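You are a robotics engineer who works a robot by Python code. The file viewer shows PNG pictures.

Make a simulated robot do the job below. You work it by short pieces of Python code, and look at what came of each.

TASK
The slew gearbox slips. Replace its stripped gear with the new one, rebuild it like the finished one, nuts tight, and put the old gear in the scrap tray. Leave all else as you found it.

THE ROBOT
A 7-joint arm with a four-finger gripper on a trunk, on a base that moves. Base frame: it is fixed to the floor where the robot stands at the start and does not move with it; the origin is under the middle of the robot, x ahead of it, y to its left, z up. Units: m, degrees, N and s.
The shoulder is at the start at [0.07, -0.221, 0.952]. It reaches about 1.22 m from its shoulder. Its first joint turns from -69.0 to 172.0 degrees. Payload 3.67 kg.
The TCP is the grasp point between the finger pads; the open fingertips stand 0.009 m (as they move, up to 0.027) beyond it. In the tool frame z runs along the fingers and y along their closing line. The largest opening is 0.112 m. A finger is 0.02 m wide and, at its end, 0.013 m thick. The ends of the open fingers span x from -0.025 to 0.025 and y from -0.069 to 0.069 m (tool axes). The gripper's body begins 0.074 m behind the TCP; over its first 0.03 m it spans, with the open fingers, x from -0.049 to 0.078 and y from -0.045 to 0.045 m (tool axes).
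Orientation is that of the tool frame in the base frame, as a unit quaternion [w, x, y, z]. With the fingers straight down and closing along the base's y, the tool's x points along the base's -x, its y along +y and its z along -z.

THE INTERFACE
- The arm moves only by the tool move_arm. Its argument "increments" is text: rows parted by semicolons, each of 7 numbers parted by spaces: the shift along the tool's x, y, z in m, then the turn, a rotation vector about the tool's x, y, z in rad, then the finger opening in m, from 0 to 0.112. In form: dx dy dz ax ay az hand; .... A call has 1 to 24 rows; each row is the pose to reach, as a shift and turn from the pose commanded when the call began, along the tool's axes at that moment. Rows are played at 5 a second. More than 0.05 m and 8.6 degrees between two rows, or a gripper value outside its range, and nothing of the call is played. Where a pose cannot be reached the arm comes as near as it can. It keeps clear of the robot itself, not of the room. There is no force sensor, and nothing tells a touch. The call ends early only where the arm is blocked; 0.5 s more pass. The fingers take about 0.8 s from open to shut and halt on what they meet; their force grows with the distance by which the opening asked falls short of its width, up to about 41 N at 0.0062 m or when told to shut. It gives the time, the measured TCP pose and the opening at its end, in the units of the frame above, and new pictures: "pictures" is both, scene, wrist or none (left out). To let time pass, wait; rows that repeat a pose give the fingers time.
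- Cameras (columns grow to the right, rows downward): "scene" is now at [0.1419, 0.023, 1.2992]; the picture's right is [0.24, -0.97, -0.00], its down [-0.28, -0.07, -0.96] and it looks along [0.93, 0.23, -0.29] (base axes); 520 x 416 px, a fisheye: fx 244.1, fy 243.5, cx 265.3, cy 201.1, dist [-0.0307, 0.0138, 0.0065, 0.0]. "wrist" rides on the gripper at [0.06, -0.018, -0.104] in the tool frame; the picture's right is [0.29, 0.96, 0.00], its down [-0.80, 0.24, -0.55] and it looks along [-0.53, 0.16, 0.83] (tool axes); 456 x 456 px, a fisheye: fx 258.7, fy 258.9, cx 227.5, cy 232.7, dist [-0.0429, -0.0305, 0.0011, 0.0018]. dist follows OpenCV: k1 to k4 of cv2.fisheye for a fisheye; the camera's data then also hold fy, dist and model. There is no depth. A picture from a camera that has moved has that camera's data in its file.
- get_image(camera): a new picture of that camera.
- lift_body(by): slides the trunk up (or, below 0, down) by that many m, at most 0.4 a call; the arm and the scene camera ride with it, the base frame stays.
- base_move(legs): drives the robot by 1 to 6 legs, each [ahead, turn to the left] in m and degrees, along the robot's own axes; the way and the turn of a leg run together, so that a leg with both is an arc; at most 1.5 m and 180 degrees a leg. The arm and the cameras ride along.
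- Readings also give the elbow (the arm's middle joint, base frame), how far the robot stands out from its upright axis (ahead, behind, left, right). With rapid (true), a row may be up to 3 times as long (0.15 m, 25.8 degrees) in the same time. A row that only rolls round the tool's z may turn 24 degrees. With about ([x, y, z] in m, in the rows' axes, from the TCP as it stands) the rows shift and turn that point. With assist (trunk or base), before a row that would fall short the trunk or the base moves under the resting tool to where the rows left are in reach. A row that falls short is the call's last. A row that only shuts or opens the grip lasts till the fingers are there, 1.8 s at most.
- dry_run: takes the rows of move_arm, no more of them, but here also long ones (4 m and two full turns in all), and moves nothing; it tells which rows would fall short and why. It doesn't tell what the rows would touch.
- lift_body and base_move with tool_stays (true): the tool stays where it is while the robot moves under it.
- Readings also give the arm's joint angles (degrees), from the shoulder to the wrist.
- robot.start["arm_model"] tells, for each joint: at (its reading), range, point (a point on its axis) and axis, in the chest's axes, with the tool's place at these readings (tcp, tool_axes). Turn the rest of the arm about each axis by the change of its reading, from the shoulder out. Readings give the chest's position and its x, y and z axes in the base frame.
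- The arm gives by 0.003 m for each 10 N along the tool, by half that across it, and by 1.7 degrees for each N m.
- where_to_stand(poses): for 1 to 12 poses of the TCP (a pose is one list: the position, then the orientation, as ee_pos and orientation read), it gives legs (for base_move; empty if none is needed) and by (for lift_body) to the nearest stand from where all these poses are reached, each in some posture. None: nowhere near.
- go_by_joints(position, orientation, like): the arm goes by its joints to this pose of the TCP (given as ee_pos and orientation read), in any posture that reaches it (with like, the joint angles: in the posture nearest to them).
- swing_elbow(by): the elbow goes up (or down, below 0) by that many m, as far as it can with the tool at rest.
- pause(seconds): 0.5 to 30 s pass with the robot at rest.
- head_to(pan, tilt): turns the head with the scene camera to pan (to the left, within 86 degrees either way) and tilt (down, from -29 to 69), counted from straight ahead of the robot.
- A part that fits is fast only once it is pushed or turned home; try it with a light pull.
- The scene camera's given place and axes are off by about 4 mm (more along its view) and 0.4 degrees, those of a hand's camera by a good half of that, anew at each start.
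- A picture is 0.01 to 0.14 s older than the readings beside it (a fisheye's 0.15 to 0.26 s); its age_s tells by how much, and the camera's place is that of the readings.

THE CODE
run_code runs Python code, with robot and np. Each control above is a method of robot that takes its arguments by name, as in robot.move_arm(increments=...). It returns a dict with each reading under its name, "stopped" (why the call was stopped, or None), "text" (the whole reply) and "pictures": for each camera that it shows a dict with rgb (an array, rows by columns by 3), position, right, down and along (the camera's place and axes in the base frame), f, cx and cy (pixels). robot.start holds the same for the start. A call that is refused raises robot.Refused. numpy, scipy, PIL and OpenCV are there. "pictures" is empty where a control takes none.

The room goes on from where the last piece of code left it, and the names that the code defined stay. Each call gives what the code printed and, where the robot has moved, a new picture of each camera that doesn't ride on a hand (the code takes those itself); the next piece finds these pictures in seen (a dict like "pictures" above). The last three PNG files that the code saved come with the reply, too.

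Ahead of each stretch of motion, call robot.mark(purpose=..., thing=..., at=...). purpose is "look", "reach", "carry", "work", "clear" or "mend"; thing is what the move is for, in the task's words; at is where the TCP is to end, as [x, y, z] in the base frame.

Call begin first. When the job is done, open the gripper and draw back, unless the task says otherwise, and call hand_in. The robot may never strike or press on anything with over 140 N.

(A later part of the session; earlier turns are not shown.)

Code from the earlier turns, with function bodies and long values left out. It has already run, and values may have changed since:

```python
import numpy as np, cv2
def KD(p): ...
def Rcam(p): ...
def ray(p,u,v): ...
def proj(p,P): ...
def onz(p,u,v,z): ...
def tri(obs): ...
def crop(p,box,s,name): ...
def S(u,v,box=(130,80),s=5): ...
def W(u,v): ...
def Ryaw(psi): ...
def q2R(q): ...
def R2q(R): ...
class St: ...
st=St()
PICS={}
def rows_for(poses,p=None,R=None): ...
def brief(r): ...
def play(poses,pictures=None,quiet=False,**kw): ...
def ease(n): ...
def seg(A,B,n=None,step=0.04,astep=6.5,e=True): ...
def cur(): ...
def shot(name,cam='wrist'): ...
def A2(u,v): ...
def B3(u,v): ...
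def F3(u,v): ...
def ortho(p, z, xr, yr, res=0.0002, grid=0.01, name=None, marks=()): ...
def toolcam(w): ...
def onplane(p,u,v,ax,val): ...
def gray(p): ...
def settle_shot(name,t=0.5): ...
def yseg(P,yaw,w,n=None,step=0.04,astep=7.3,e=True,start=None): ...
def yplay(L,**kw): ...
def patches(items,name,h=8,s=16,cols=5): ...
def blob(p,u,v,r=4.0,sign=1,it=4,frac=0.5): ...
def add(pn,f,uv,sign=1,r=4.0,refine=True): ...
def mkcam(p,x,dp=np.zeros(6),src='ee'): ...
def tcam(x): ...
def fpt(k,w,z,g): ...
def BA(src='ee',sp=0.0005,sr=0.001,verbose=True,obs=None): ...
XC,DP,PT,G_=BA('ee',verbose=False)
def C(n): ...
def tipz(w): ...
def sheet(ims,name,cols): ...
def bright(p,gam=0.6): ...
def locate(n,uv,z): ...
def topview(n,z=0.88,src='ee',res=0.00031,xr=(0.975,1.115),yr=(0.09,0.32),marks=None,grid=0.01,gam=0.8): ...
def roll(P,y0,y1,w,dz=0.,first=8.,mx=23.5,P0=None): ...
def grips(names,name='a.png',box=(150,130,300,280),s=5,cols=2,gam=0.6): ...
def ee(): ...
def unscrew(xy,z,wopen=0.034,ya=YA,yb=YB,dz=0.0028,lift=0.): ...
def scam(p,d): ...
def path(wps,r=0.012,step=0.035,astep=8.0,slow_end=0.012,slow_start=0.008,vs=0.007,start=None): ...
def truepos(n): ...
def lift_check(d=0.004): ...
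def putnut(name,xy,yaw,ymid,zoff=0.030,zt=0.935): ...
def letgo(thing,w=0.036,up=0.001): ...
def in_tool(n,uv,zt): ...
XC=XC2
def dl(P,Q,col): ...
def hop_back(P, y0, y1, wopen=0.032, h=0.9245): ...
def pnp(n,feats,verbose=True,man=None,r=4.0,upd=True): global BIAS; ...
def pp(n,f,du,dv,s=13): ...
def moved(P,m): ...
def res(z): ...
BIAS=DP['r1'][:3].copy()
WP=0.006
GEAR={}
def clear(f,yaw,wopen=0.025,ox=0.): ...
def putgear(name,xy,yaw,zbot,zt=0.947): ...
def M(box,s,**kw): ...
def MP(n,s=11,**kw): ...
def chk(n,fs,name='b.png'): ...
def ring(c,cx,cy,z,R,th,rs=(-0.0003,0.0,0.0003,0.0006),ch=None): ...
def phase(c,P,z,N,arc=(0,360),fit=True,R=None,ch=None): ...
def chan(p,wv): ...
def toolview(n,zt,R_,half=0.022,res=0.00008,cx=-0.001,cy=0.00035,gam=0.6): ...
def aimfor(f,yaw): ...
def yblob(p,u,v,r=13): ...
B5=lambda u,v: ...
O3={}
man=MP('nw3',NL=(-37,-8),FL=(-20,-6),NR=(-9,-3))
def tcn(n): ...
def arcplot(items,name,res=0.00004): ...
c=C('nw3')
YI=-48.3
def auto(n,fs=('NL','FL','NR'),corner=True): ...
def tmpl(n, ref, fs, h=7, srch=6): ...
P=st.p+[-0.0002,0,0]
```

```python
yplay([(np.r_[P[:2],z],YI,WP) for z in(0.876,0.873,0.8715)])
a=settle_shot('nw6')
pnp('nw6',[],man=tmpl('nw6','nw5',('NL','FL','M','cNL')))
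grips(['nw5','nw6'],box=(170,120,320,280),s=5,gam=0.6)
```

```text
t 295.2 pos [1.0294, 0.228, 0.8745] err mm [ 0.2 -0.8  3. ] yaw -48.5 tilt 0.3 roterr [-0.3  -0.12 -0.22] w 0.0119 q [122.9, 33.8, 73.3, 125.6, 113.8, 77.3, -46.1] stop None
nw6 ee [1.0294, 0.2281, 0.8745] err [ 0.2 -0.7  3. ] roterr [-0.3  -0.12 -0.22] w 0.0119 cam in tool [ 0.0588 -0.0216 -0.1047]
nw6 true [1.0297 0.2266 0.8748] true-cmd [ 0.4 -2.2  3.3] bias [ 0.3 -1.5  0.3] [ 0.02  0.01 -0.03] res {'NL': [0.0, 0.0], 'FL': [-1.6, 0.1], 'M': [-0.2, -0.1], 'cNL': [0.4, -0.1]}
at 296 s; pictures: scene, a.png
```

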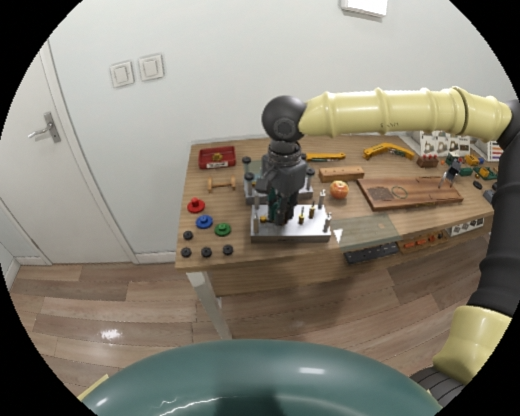

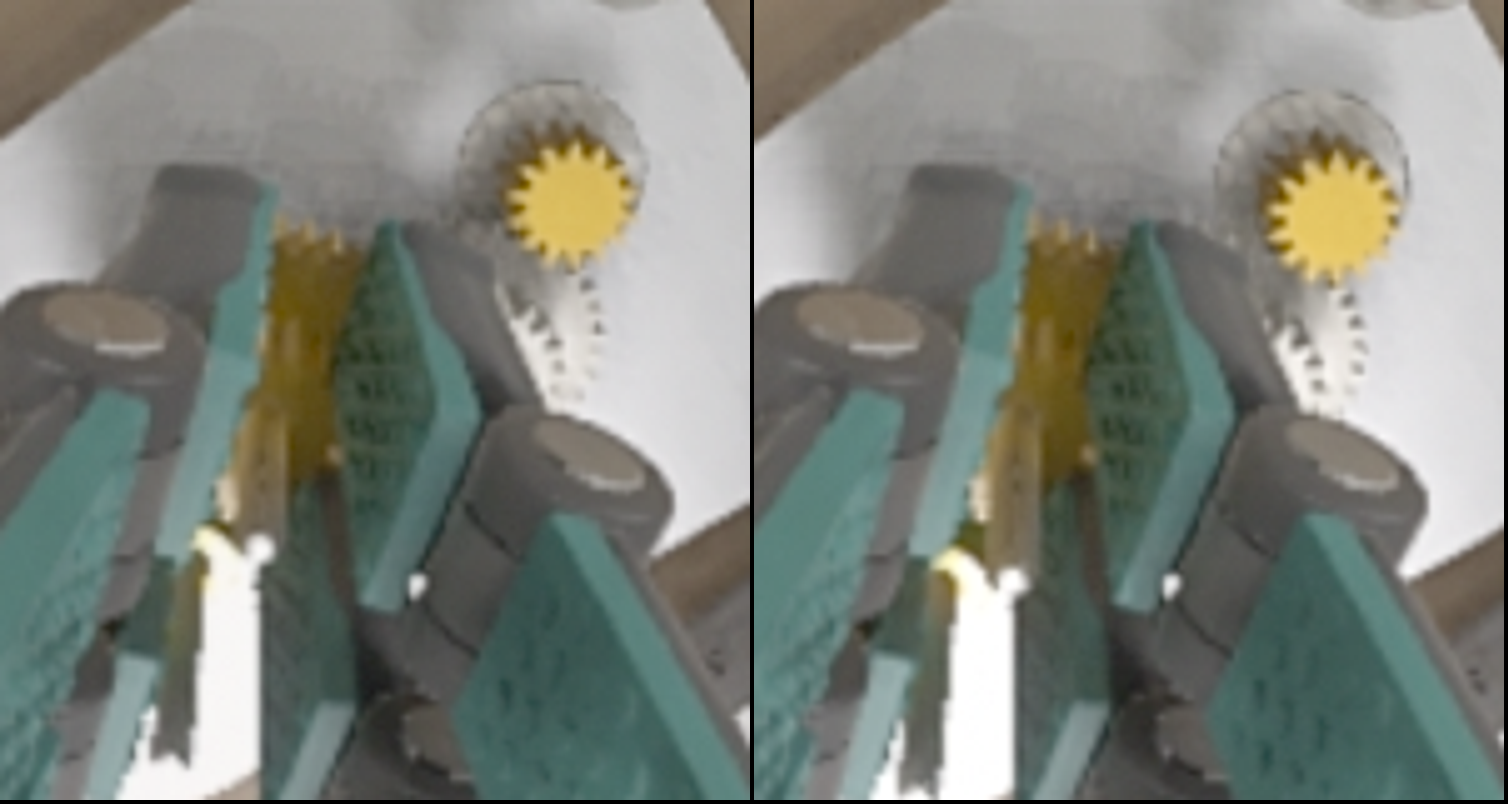

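```python
robot.mark(purpose='clear',thing='new gear',at=list(np.r_[st.p[:2],0.93]))
P=np.r_[st.p[:2]+(Ryaw(YI)@[0,-0.0004,0])[:2],0.8745]
yplay([(P,YI,WP),(P,YI,0.016),(P,YI,0.0205)]+[(np.r_[P[:2],z],y,0.0205) for z,y in((0.877,-46),(0.884,-45),(0.895,-45),(0.91,-45),(0.925,-45))]+[(np.r_[P[:2],0.935],-45,0.028)])
a=settle_shot('nw7'); crop(bright(a,0.8),(130,70,350,250),6,'a.png')
pnp('nw7',[],man=tmpl('nw7','nw3',('NL','FL','NR','M','cNL')))
c=C('nw7'); P_=PT['Y']
sheet([ortho(bright(c,0.8),z,(P_[0]-0.028,P_[0]+0.028),(P_[1]-0.028,P_[1]+0.028),0.00008,grid=0,marks=[(P_[0],P_[1],R_)]) for z,R_ in((0.855,0.010),(0.844,0.019))],'b.png',2)
print('Y pinion',phase(c,PT['Y'],0.855,18,(60,300)),'wheel',phase(c,PT['Y'],0.844,36,(90,180)))
```

```text
t 298.3 pos [1.0275, 0.2279, 0.936] err mm [-1.4 -0.6  1. ] yaw -45.0 tilt 0.3 roterr [ 0.02 -0.26 -0.03] w 0.0279 q [126.3, 34.5, 76.8, 123.3, 119.2, 81.5, -51.5] stop None
nw7 ee [1.0277, 0.2276, 0.9358] err [-1.2 -0.9  0.8] roterr [ 0.02 -0.26 -0.03] w 0.0279 cam in tool [ 0.0607 -0.0212 -0.104 ]
nw7 true [1.0272 0.2263 0.9365] true-cmd [-1.7 -2.3  1.5] bias [-0.5 -1.3  0.7] [-0.01  0.02 -0.  ] res {'NL': [0.2, 0.1], 'FL': [-0.3, -0.6], 'NR': [-0.1, 0.2], 'M': [-0.1, -0.0], 'cNL': [0.7, -0.2]}
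Y pinion (np.float64(5.930403600786189), np.float64(0.6540914799207872), array([-0.2,  0. ])) wheel (np.float64(6.094596604132111), np.float64(0.6783107278364345), array([1. , 0.6]))
at 299 s; pictures: scene, a.png, b.png
```

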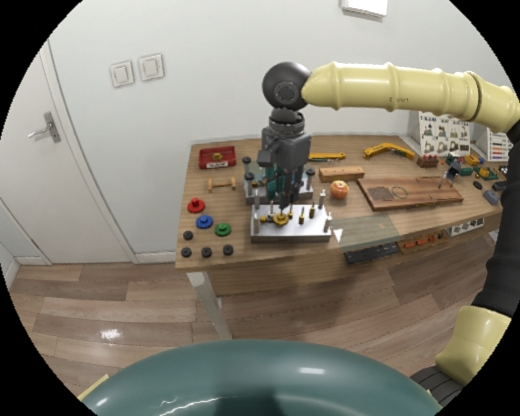

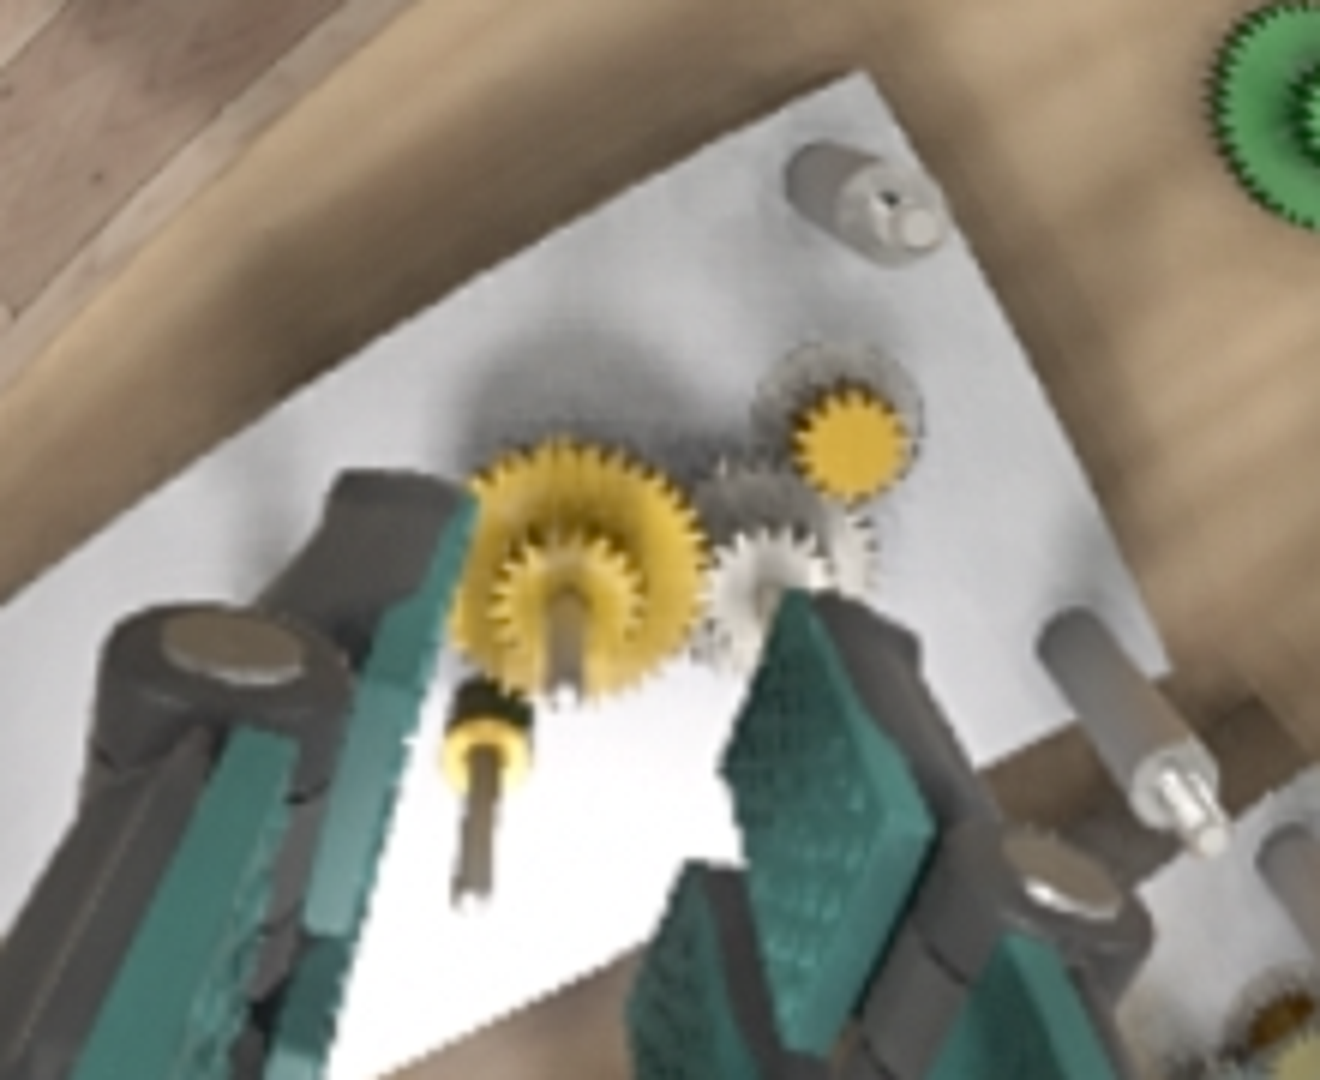

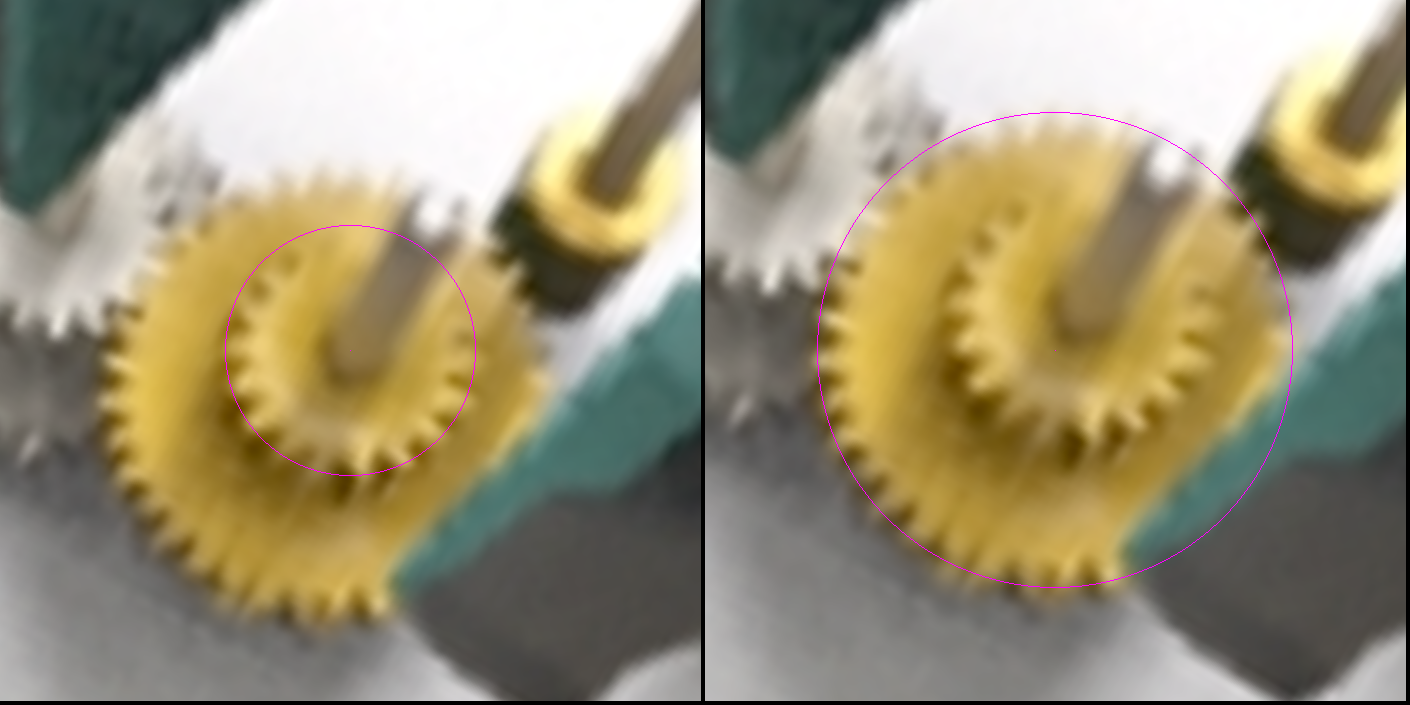

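```python
def fitgear(n,uv,ztop,Ns,cam=None,dz=0.011,chw=(0.299,0.587,0.114),arc=(0,360)):
    c=cam or mkcam(PICS[n],XC); uv=blob(PICS[n],*uv,r=4,sign=-1); P=onz(c,*uv,ztop); ch=chan(PICS[n],chw)
    a=phase(c,P,ztop,18,arc,ch=ch); P2=P+np.r_[a[2]/1000,0]
    print(n,P2,'pinion',np.round(a[:2],2),'wheel',[(N,)+tuple(np.round(np.r_[b[0],b[1],b[2]],2)) for N in Ns for b in [phase(c,P2,ztop-dz,N,arc,ch=ch)]])
    return P2
TG=fitgear('nw1',F3(368,181),0.8175,(39,40,41),chw=(-0.5,1,-0.3))
TB=fitgear('nw1',F3(655,122),0.8175,(44,45,46),chw=(-0.6,0,1))
TR=fitgear('nw1',F3(982,293),0.8275,(48,49,50,51),dz=0.021,chw=(1,-0.6,-0.3))
fitgear('nw3',B5(1283,262),0.8175,(40,),cam=C('nw3'),chw=(-0.5,1,-0.3))
print(GEAR)
YG=-45.
tg=np.r_[GEAR['G']['down'][:2]+[0.0,0.0005],0.860]
robot.mark(purpose='reach',thing='green gear',at=list(np.r_[tg[:2],0.835]))
L=path([(np.r_[st.p[:2]+[0,0.01],0.94],st.yaw,0.028),(np.r_[tg[:2],0.935],YG,0.029),(tg,YG,0.029)],r=[0.005,0.03],slow_start=0.0,slow_end=0.002,vs=0.01)
print(len(L)); yplay(L)
a=settle_shot('g5'); crop(bright(a,0.8),(130,70,350,250),6,'a.png')
TG=fitgear('g5',proj(mkcam(a,XC),TG),0.8175,(40,),chw=(-0.5,1,-0.3),arc=(-60,170))
```

```text
nw1 [1.0196 0.3704 0.8175] pinion [16.03  0.59] wheel [(39, np.float64(0.84), np.float64(0.41), np.float64(-0.2), np.float64(0.4)), (40, np.float64(2.64), np.float64(0.57), np.float64(-0.6), np.float64(-0.6)), (41, np.float64(5.57), np.float64(0.4), np.float64(0.0), np.float64(-1.2))]
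nw1 [1.0423 0.4243 0.8175] pinion [7.14 0.66] wheel [(44, np.float64(5.16), np.float64(0.67), np.float64(-0.4), np.float64(0.0)), (45, np.float64(2.54), np.float64(0.44), np.float64(0.0), np.float64(0.8)), (46, np.float64(7.38), np.float64(0.37), np.float64(-1.2), np.float64(-1.2))]
nw1 [1.1    0.4633 0.8275] pinion [8.07 0.56] wheel [(48, np.float64(4.38), np.float64(0.33), np.float64(1.0), np.float64(-0.2)), (49, np.float64(2.08), np.float64(0.39), np.float64(-1.0), np.float64(0.0)), (50, np.float64(4.8), np.float64(0.62), np.float64(-0.4), np.float64(-0.6)), (51, np.float64(1.65), np.float64(0.4), np.float64(0.4), np.float64(-0.2))]
nw3 [1.0206 0.3689 0.8175] pinion [16.23  0.39] wheel [(40, np.float64(2.79), np.float64(0.33), np.float64(0.2), np.float64(0.6))]
{'R': {'cmd': array([1.0528, 0.1505, 0.9062]), 'yaw': -52.0, 'true': array([1.0534, 0.1488, 0.9071]), 'pic': 'r2', 'down': array([1.1   , 0.465 , 0.8374]), 'downyaw': -52, 'down_ee': array([1.1006, 0.4612, 0.8419])}, 'B': {'cmd': array([1.0323, 0.1785, 0.8928]), 'yaw': -32.0, 'true': array([1.0307, 0.1766, 0.8925]), 'pic': 'b2', 'down': array([1.045, 0.428, 0.834]), 'downyaw': -32, 'down_ee': array([1.0436, 0.426 , 0.8354])}, 'G': {'cmd': array([1.0468, 0.2042, 0.8832]), 'yaw': -45.0, 'true': array([1.0473, 0.2032, 0.8829]), 'pic': 'g2', 'down': array([1.02  , 0.368 , 0.8345]), 'downyaw': -45, 'down_ee': array([1.021 , 0.3701, 0.8346])}, 'N': {'pick': array([1.1244, 0.3816, 0.8358]), 'pick_ee': array([1.1236, 0.3824, 0.8358])}}
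8
t 300.8 pos [1.0223, 0.3656, 0.8608] err mm [ 2.3 -2.9  0.8] yaw -45.0 tilt 0.2 roterr [ 0.06 -0.15 -0.03] w 0.0279 q [121.1, 17.4, 75.2, 117.6, 115.0, 73.1, -42.1] stop None
g5 ee [1.0223, 0.3655, 0.8611] err [ 2.3 -3.   1.1] roterr [ 0.11 -0.04 -0.03] w 0.0279 cam in tool [ 0.061  -0.0207 -0.1048]
g5 [1.0207 0.3696 0.8175] pinion [14.64  0.41] wheel [(40, np.float64(2.47), np.float64(0.36), np.float64(0.6), np.float64(-0.2))]
at 301 s; pictures: scene, a.png
```

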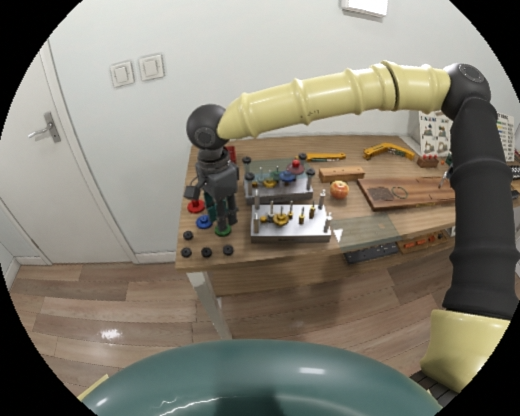

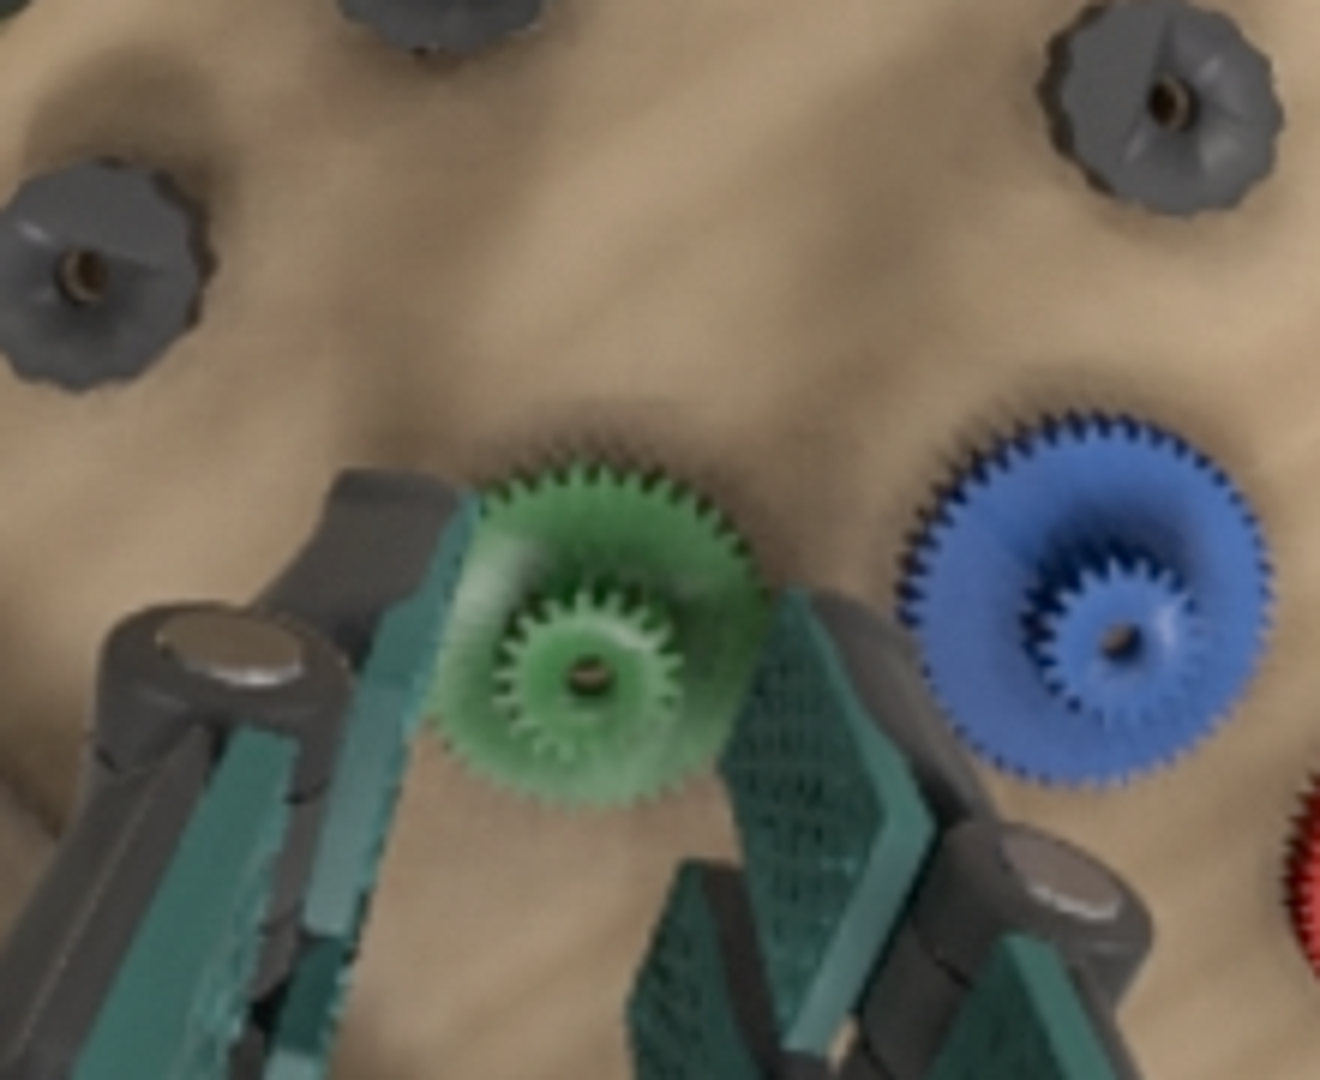

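```python
d=TG-ee(); P=np.r_[st.p[:2]+d[:2]+[-0.0003,0.0002],0.8348]
yplay([(P+[0,0,0.020],YG,0.028),(P+[0,0,0.009],YG,0.027),(P,YG,0.026),(P,YG,0.021),(P,YG,WP)])
a=settle_shot('g6')
L=path([(np.r_[st.p[:2],0.95],st.yaw,WP)],slow_start=0.005)
def inhand(names,R_,zw,name='a.png'):
    arcplot([it for n in names for it in((n,zw,R_,R_-0.001),(n,zw,R_,-R_+0.001),(n,zw-0.011,0.010,0.008),(n,zw-0.011,0.010,-0.008))],name)
inhand(['g6','g4','g3'],0.021,0.0285)
grips(['g6','g4','g3'],'b.png',box=(185,140,265,240),s=6,cols=3,gam=0.6)
```

```text
t 303.2 pos [1.0183, 0.3718, 0.8356] err mm [ 0.2 -1.   0.8] yaw -45.0 tilt 0.0 roterr [ 0.    0.   -0.03] w 0.0134 q [119.8, 16.2, 73.9, 118.0, 113.1, 71.3, -40.7] stop None
g6 ee [1.0183, 0.3718, 0.8356] err [ 0.2 -1.   0.8] roterr [ 0.    0.   -0.03] w 0.0134 cam in tool [ 0.0604 -0.0207 -0.1038]
at 304 s; pictures: scene, a.png, b.png
```

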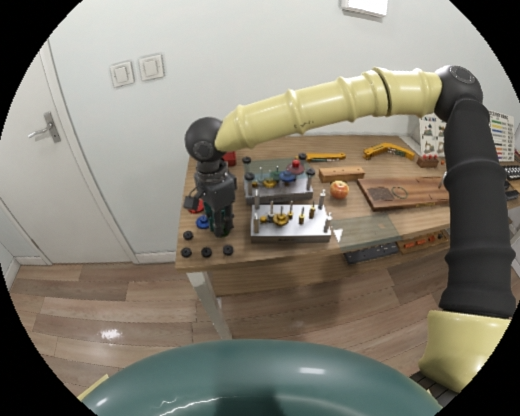

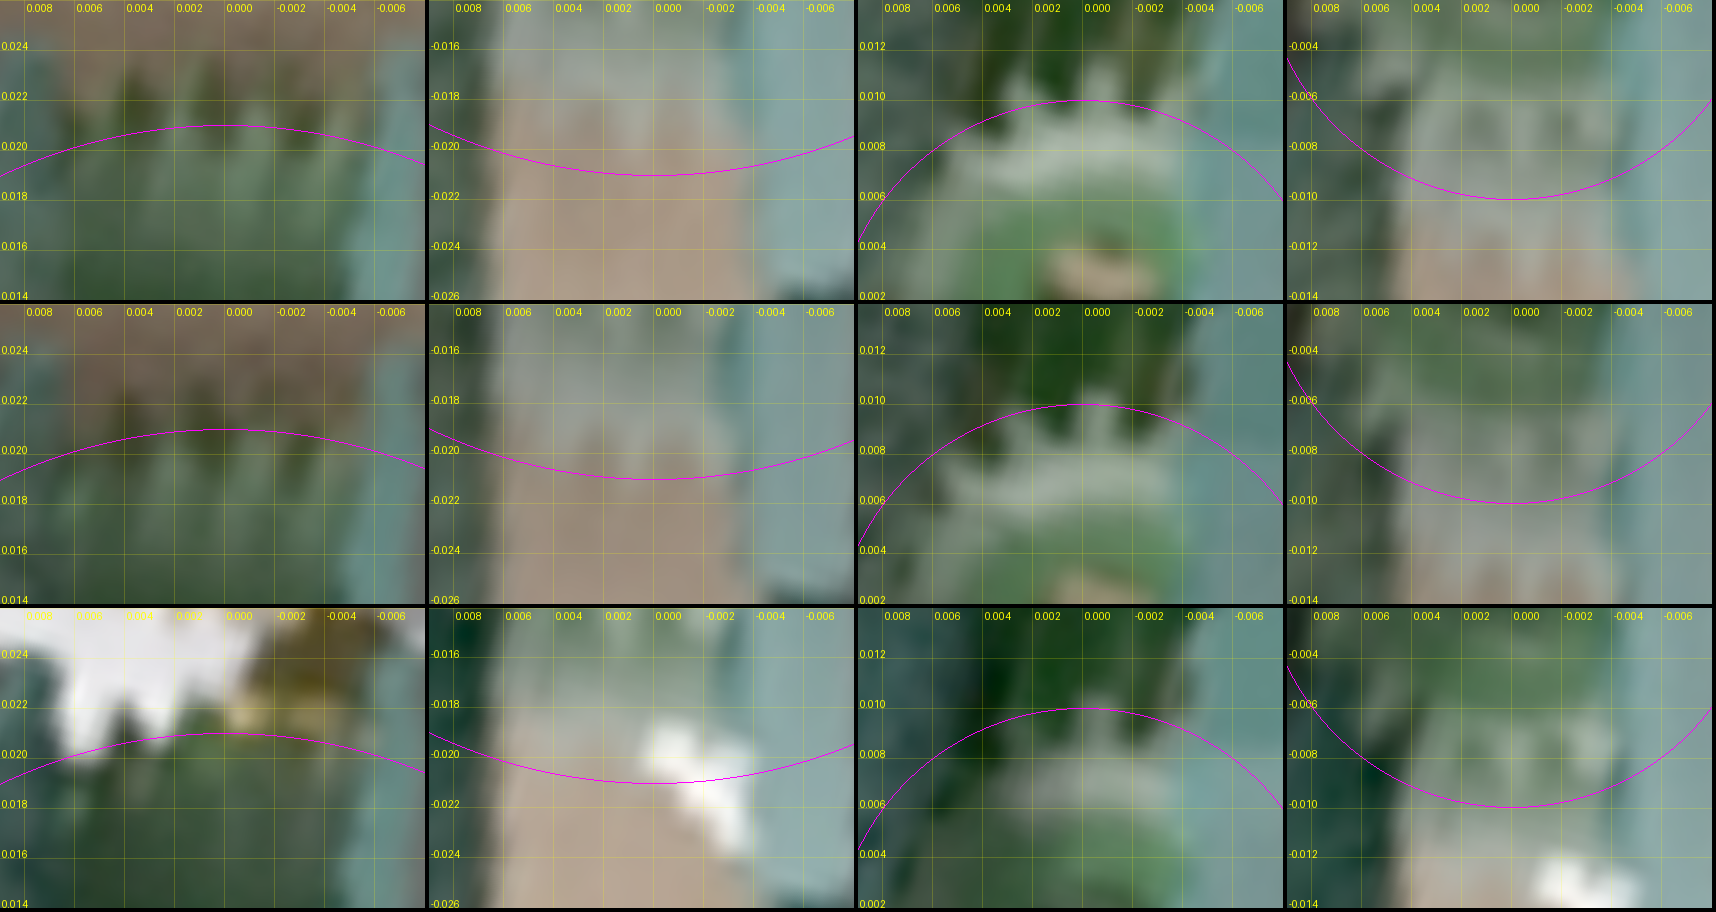

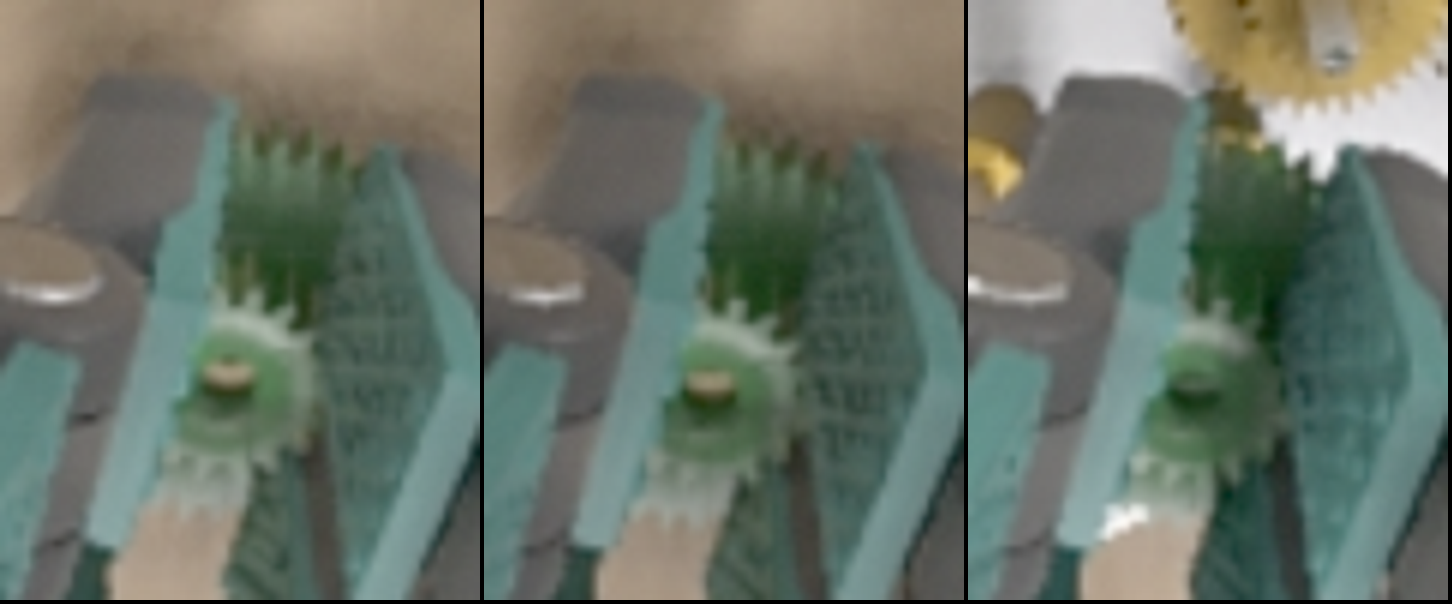

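```python
OFF=np.array([0.0007,-0.0002,0])
YI=-48.5
tg=np.r_[aimfor('G',YI)[:2]+[0.0,0.002],0.9255]
robot.mark(purpose='carry',thing='green gear',at=list(np.r_[tg[:2],0.884]))
L=path([(np.r_[st.p[:2],0.95],st.yaw,WP),(tg+[0,0,0.02],YI,WP),(tg,YI,WP)],r=[0.02,0.012],slow_start=0.005,slow_end=0.002,vs=0.008)
print(len(L)); yplay(L)
a=settle_shot('g7'); crop(bright(a,0.8),(100,30,400,280),5,'a.png')
for k,v in O3.items():
    if k[1]!='cFL': PICS[k[0]].setdefault('obs',{})[k[1]]=np.array(v)
pnp('g7',[],man=tmpl('g7','g1',('W','NL','FL','NR','M','cNL')))
print('to go',(aimfor('G',YI)-truepos('g7'))*1000)
chk('g7',('W','Y','M','NL','FL','NR'))
print('Y pinion',phase(C('g7'),PT['Y'],0.855,18,(30,250)),'W',phase(C('g7'),PT['W'],0.8455,18,(120,300)))
```

```text
11
t 306.3 pos [1.0475, 0.2055, 0.926] err mm [-0.1  0.2  0.5] yaw -48.3 tilt 0.3 roterr [-0.11  0.3   0.19] w 0.0134 q [125.4, 36.5, 75.1, 122.2, 118.0, 81.8, -51.4] stop None
g7 ee [1.0474, 0.2055, 0.9263] err [-0.2  0.2  0.8] roterr [-0.11  0.3   0.19] w 0.0134 cam in tool [ 0.0586 -0.0195 -0.1032]
g7 true [1.0483 0.2056 0.9256] true-cmd [0.7 0.3 0.1] bias [ 0.9  0.1 -0.7] [0.01 0.   0.  ] res {'W': [-0.1, -0.2], 'NL': [0.0, 0.0], 'FL': [0.0, 0.7], 'NR': [0.5, 0.0], 'M': [-0.1, 0.0], 'cNL': [0.9, -0.1]}
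to go [ -0.6804  -2.2833 -42.2859]
Y pinion (np.float64(10.648129723205967), np.float64(0.5347211083458037), array([-0.2,  1.2])) W (np.float64(0.41354003079020124), np.float64(0.6686225358446819), array([ 0. , -0.2]))
at 307 s; pictures: scene, a.png, b.png
```

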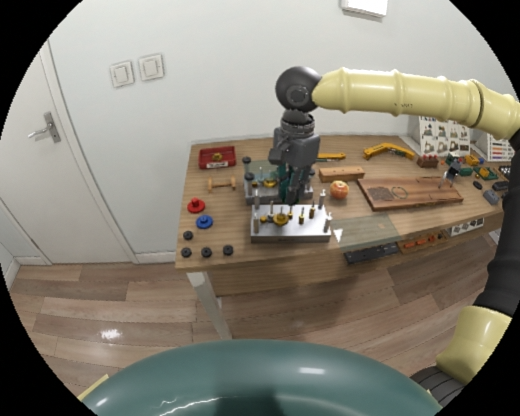

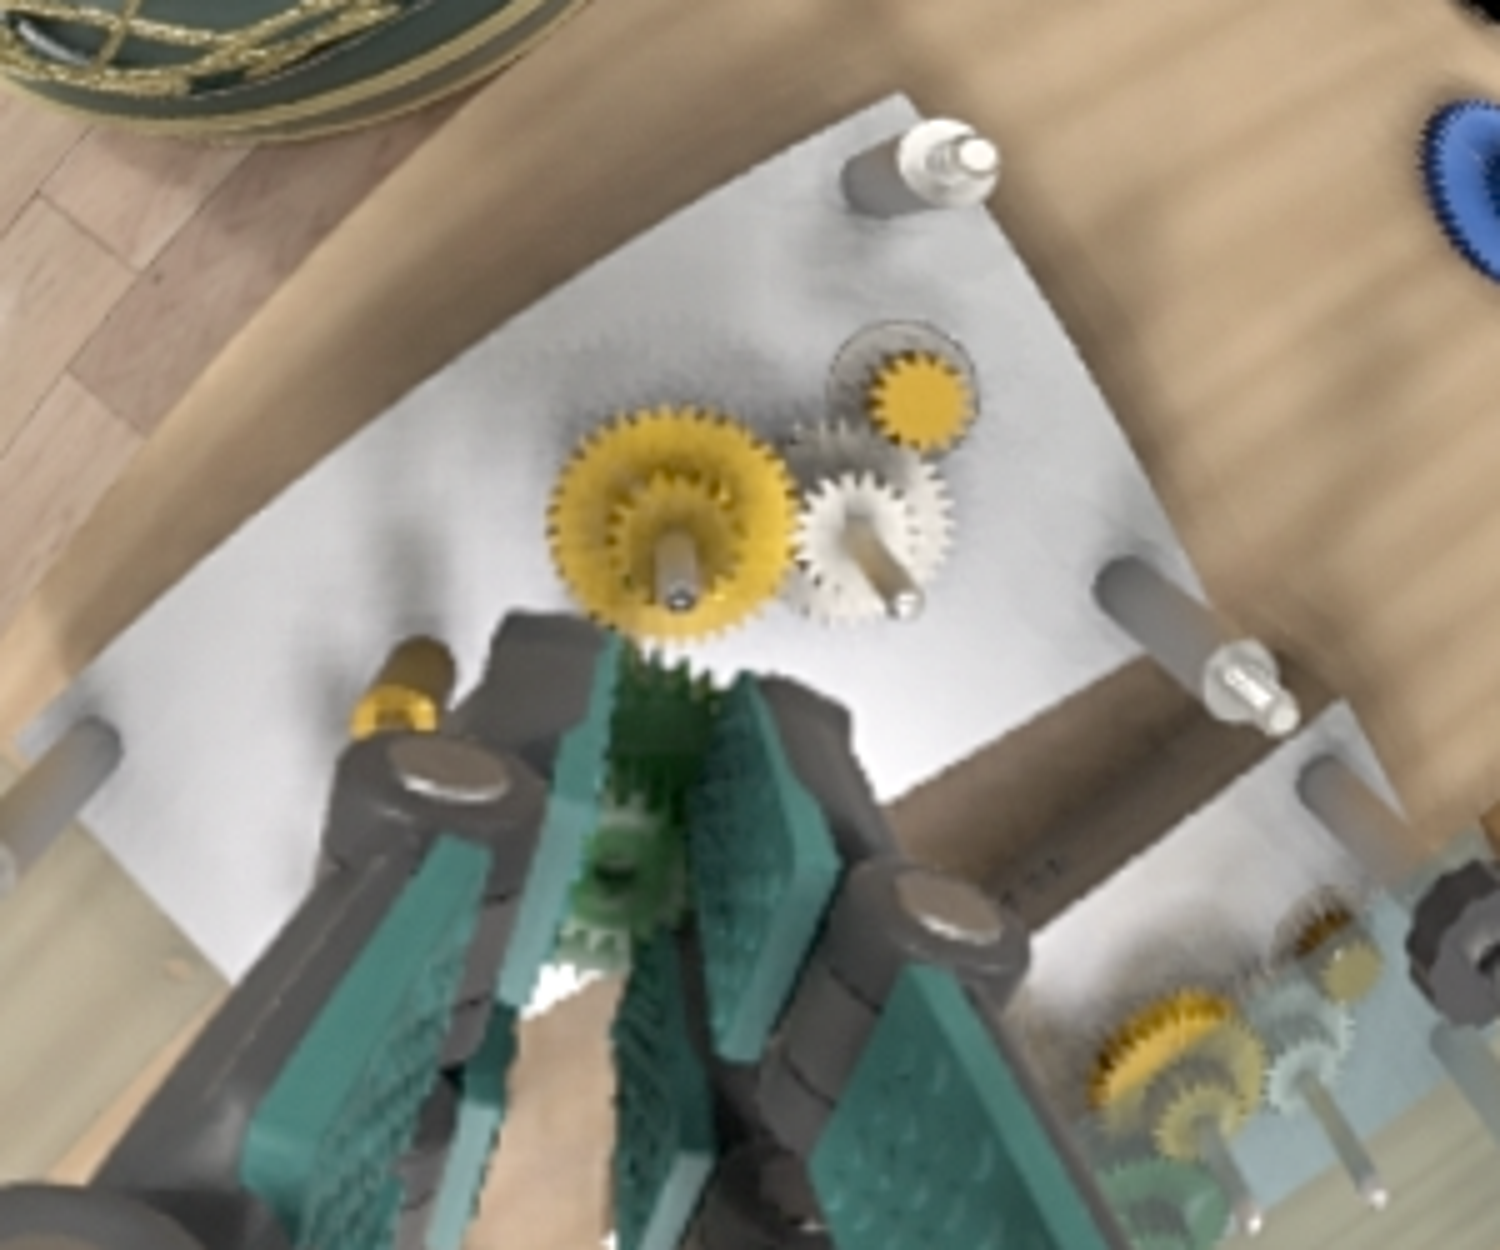

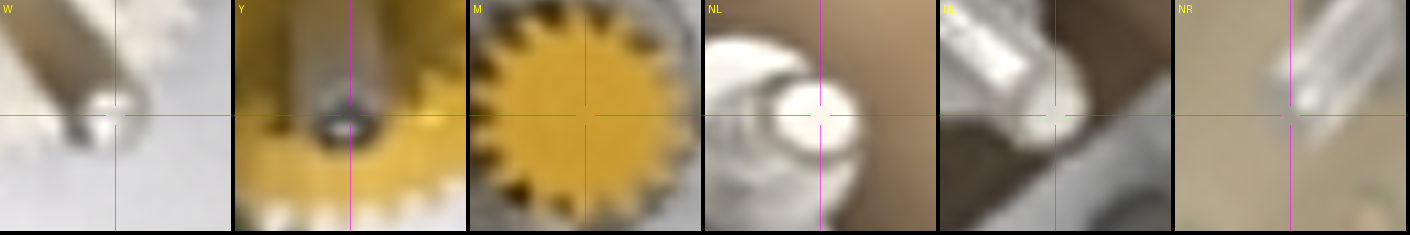

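```python
print(phase(C('g7'),PT['Y'],0.855,18,(30,250),fit=False),phase(C('g7'),PT['Y'],0.844,36,(80,290)))
robot.mark(purpose='work',thing='green gear',at=list(np.r_[aimfor('G',YI)[:2],0.884]))
d=aimfor('G',YI)-truepos('g7')
P=st.p+[d[0],d[1],-0.0025]
yplay([(P,YI,WP)])
a=settle_shot('g8'); pnp('g8',[],man=tmpl('g8','g7',('W','NL','FL','NR','M','cNL')))
d=aimfor('G',YI)-truepos('g8'); print('to go',d*1000)
if np.linalg.norm(d[:2])<0.0009:
    P=st.p+[d[0],d[1],0]
    yplay([(np.r_[P[:2],z],YI,WP) for z in(0.921,0.918,0.915)])
    a=settle_shot('g9'); pnp('g9',[],man=tmpl('g9','g7',('W','NL','FL','NR','M','cNL'))); print('to go',(aimfor('G',YI)-truepos('g9'))*1000)
    grips(['g8','g9'],box=(170,120,300,250),s=6,gam=0.6)
```

```text
(np.float64(4.37882794998303), np.float64(0.43021650547136475), array([0, 0])) (np.float64(3.2309482838750077), np.float64(0.602777148771686), array([0.2, 0. ]))
t 307.4 pos [1.0473, 0.2029, 0.9225] err mm [ 0.4 -0.1 -0.5] yaw -48.3 tilt 0.3 roterr [-0.01  0.26  0.19] w 0.0134 q [124.9, 37.0, 75.4, 122.6, 117.5, 82.0, -51.3] stop None
g8 ee [1.0474, 0.2026, 0.9223] err [ 0.5 -0.4 -0.7] roterr [-0.01  0.26  0.19] w 0.0134 cam in tool [ 0.06   -0.0195 -0.1053]
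g8 true [1.0477 0.2024 0.9227] true-cmd [ 0.8 -0.6 -0.3] bias [ 0.3 -0.2  0.4] [0.01 0.01 0.03] res {'W': [-0.3, -0.0], 'NL': [-0.0, -0.1], 'FL': [0.1, 0.8], 'NR': [0.3, 0.2], 'M': [-0.4, -0.1], 'cNL': [0.4, -0.1]}
to go [ -0.0916   0.8887 -39.3098]
t 309.1 pos [1.0461, 0.2041, 0.9203] err mm [-0.7  0.2  5.3] yaw -48.3 tilt 0.2 roterr [ 0.21 -0.09  0.19] w 0.0134 q [124.9, 37.0, 75.3, 123.0, 117.0, 81.5, -51.0] stop None
g9 ee [1.0461, 0.2041, 0.9203] err [-0.7  0.2  5.3] roterr [ 0.21 -0.09  0.19] w 0.0134 cam in tool [ 0.0608 -0.021  -0.1052]
g9 true [1.0464 0.2031 0.9208] true-cmd [-0.4 -0.8  5.8] bias [ 0.3 -1.   0.5] [0.01 0.   0.04] res {'W': [-0.2, -0.2], 'NL': [-0.1, 0.0], 'FL': [0.3, 0.9], 'NR': [0.1, 0.2], 'M': [-0.1, 0.0], 'cNL': [0.3, -0.6]}
to go [  1.1604   0.188  -37.4876]
at 310 s; pictures: scene, a.png
```

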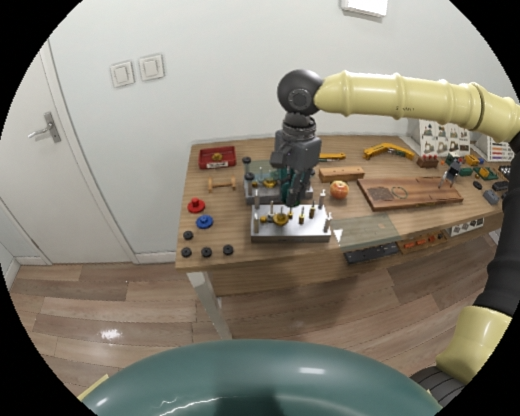

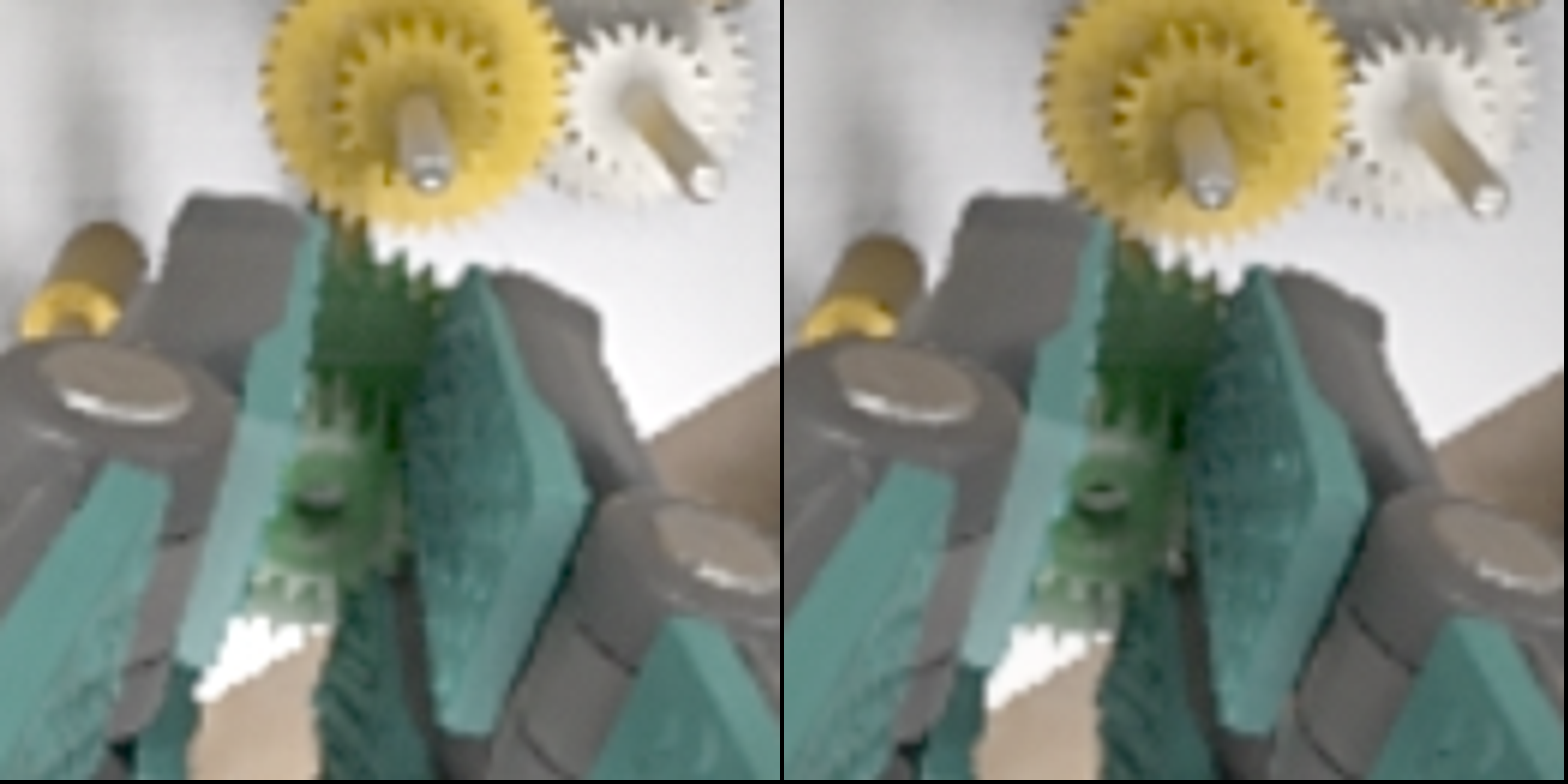

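```python
robot.mark(purpose='mend',thing='green gear',at=list(np.r_[aimfor('G',YI)[:2],0.917]))
P=np.r_[st.p[:2],0.9195]; Q=P+[0.0013,0.0002,0]
yplay([(P,YI,WP),(Q,YI,WP),(Q,YI,WP),(Q+[0,0,-0.002],YI,WP)])
a=settle_shot('g10'); pnp('g10',[],man=tmpl('g10','g7',('W','NL','FL','NR','M','cNL'))); print('to go',(aimfor('G',YI)-truepos('g10'))*1000)
grips(['g9','g10'],box=(170,120,300,250),s=6,gam=0.6)
```

```text
t 310.7 pos [1.0476, 0.2027, 0.9177] err mm [-0.5 -1.4  0.2] yaw -48.3 tilt 0.3 roterr [0.2  0.16 0.19] w 0.0134 q [124.6, 37.0, 75.1, 122.9, 116.9, 81.4, -51.1] stop None
g10 ee [1.0476, 0.2027, 0.9177] err [-0.5 -1.4  0.2] roterr [0.15 0.06 0.19] w 0.0134 cam in tool [ 0.0599 -0.0189 -0.1041]
g10 true [1.0481 0.2024 0.9172] true-cmd [-0.  -1.7 -0.3] bias [ 0.5 -0.3 -0.5] [ 0.01 -0.    0.01] res {'W': [-0.2, -0.5], 'NL': [-0.1, 0.1], 'FL': [0.1, 0.6], 'NR': [0.7, 0.1], 'M': [-0.0, -0.1], 'cNL': [0.7, -0.0]}
to go [ -0.4812   0.9441 -33.8496]
at 311 s; pictures: scene, a.png
```

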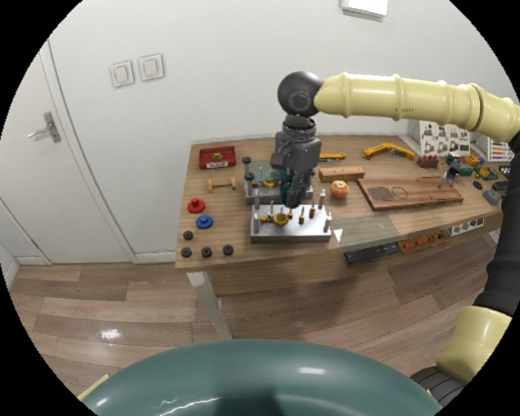

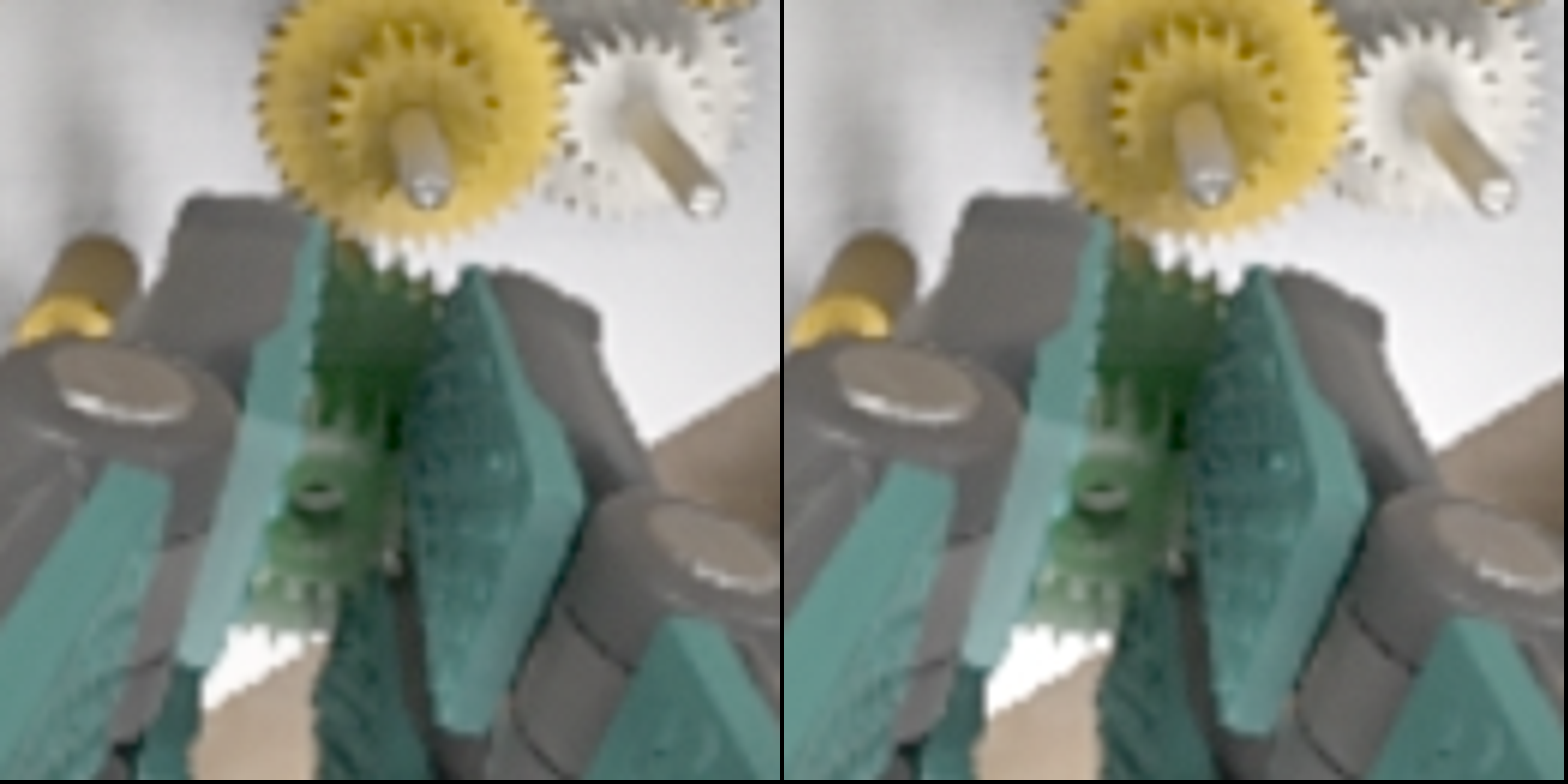

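```python
robot.mark(purpose='work',thing='green gear',at=list(np.r_[st.p[:2],0.884]))
P=st.p.copy()
yplay([(np.r_[P[:2],z],YI,WP) for z in(0.912,0.905,0.898,0.893,0.8895)])
a=settle_shot('g11'); pnp('g11',[],man=tmpl('g11','g7',('W','NL','FL','NR','M','cNL')))
if truepos('g11')[2]-st.p[2]<0.0015:
    yplay([(np.r_[P[:2],z],YI,WP) for z in(0.886,0.883,0.8815)])
    a=settle_shot('g12'); pnp('g12',[],man=tmpl('g12','g11',('W','NL','FL','NR','M','cNL')))
    grips(['g11','g12'],box=(170,110,320,260),s=5,gam=0.6)
else: grips(['g10','g11'],box=(170,110,320,260),s=5,gam=0.6)
```

```text
t 312.7 pos [1.0484, 0.2036, 0.8902] err mm [ 0.3 -0.5  0.7] yaw -48.3 tilt 0.3 roterr [0.2  0.16 0.19] w 0.0134 q [123.2, 36.7, 73.6, 124.0, 114.5, 79.5, -50.1] stop None
g11 ee [1.0484, 0.2036, 0.8902] err [ 0.3 -0.5  0.7] roterr [0.05 0.1  0.19] w 0.0134 cam in tool [ 0.0597 -0.0197 -0.1042]
g11 true [1.0481 0.2029 0.889 ] true-cmd [-0.  -1.2 -0.5] bias [-0.3 -0.7 -1.2] [0.   0.01 0.  ] res {'W': [-0.1, -0.2], 'NL': [0.1, -0.1], 'FL': [-0.4, 0.8], 'NR': [0.6, 0.1], 'M': [-0.1, 0.0], 'cNL': [0.8, -0.1]}
t 313.9 pos [1.0479, 0.2028, 0.8835] err mm [-0.2 -1.3  2. ] yaw -48.3 tilt 0.3 roterr [0.3  0.11 0.19] w 0.0134 q [122.8, 36.9, 73.2, 124.3, 114.0, 78.9, -50.1] stop None
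g12 ee [1.048, 0.2028, 0.8835] err [-0.1 -1.3  2. ] roterr [0.3  0.11 0.19] w 0.0134 cam in tool [ 0.06   -0.0194 -0.1031]
g12 true [1.048  0.2025 0.8832] true-cmd [-0.1 -1.6  1.7] bias [ 0.  -0.3 -0.3] [0.   0.01 0.  ] res {'W': [-0.0, -0.2], 'NL': [0.1, -0.3], 'FL': [-0.5, 0.4], 'NR': [0.6, 0.1], 'M': [-0.2, 0.1], 'cNL': [0.7, -0.0]}
at 314 s; pictures: scene, a.png
```

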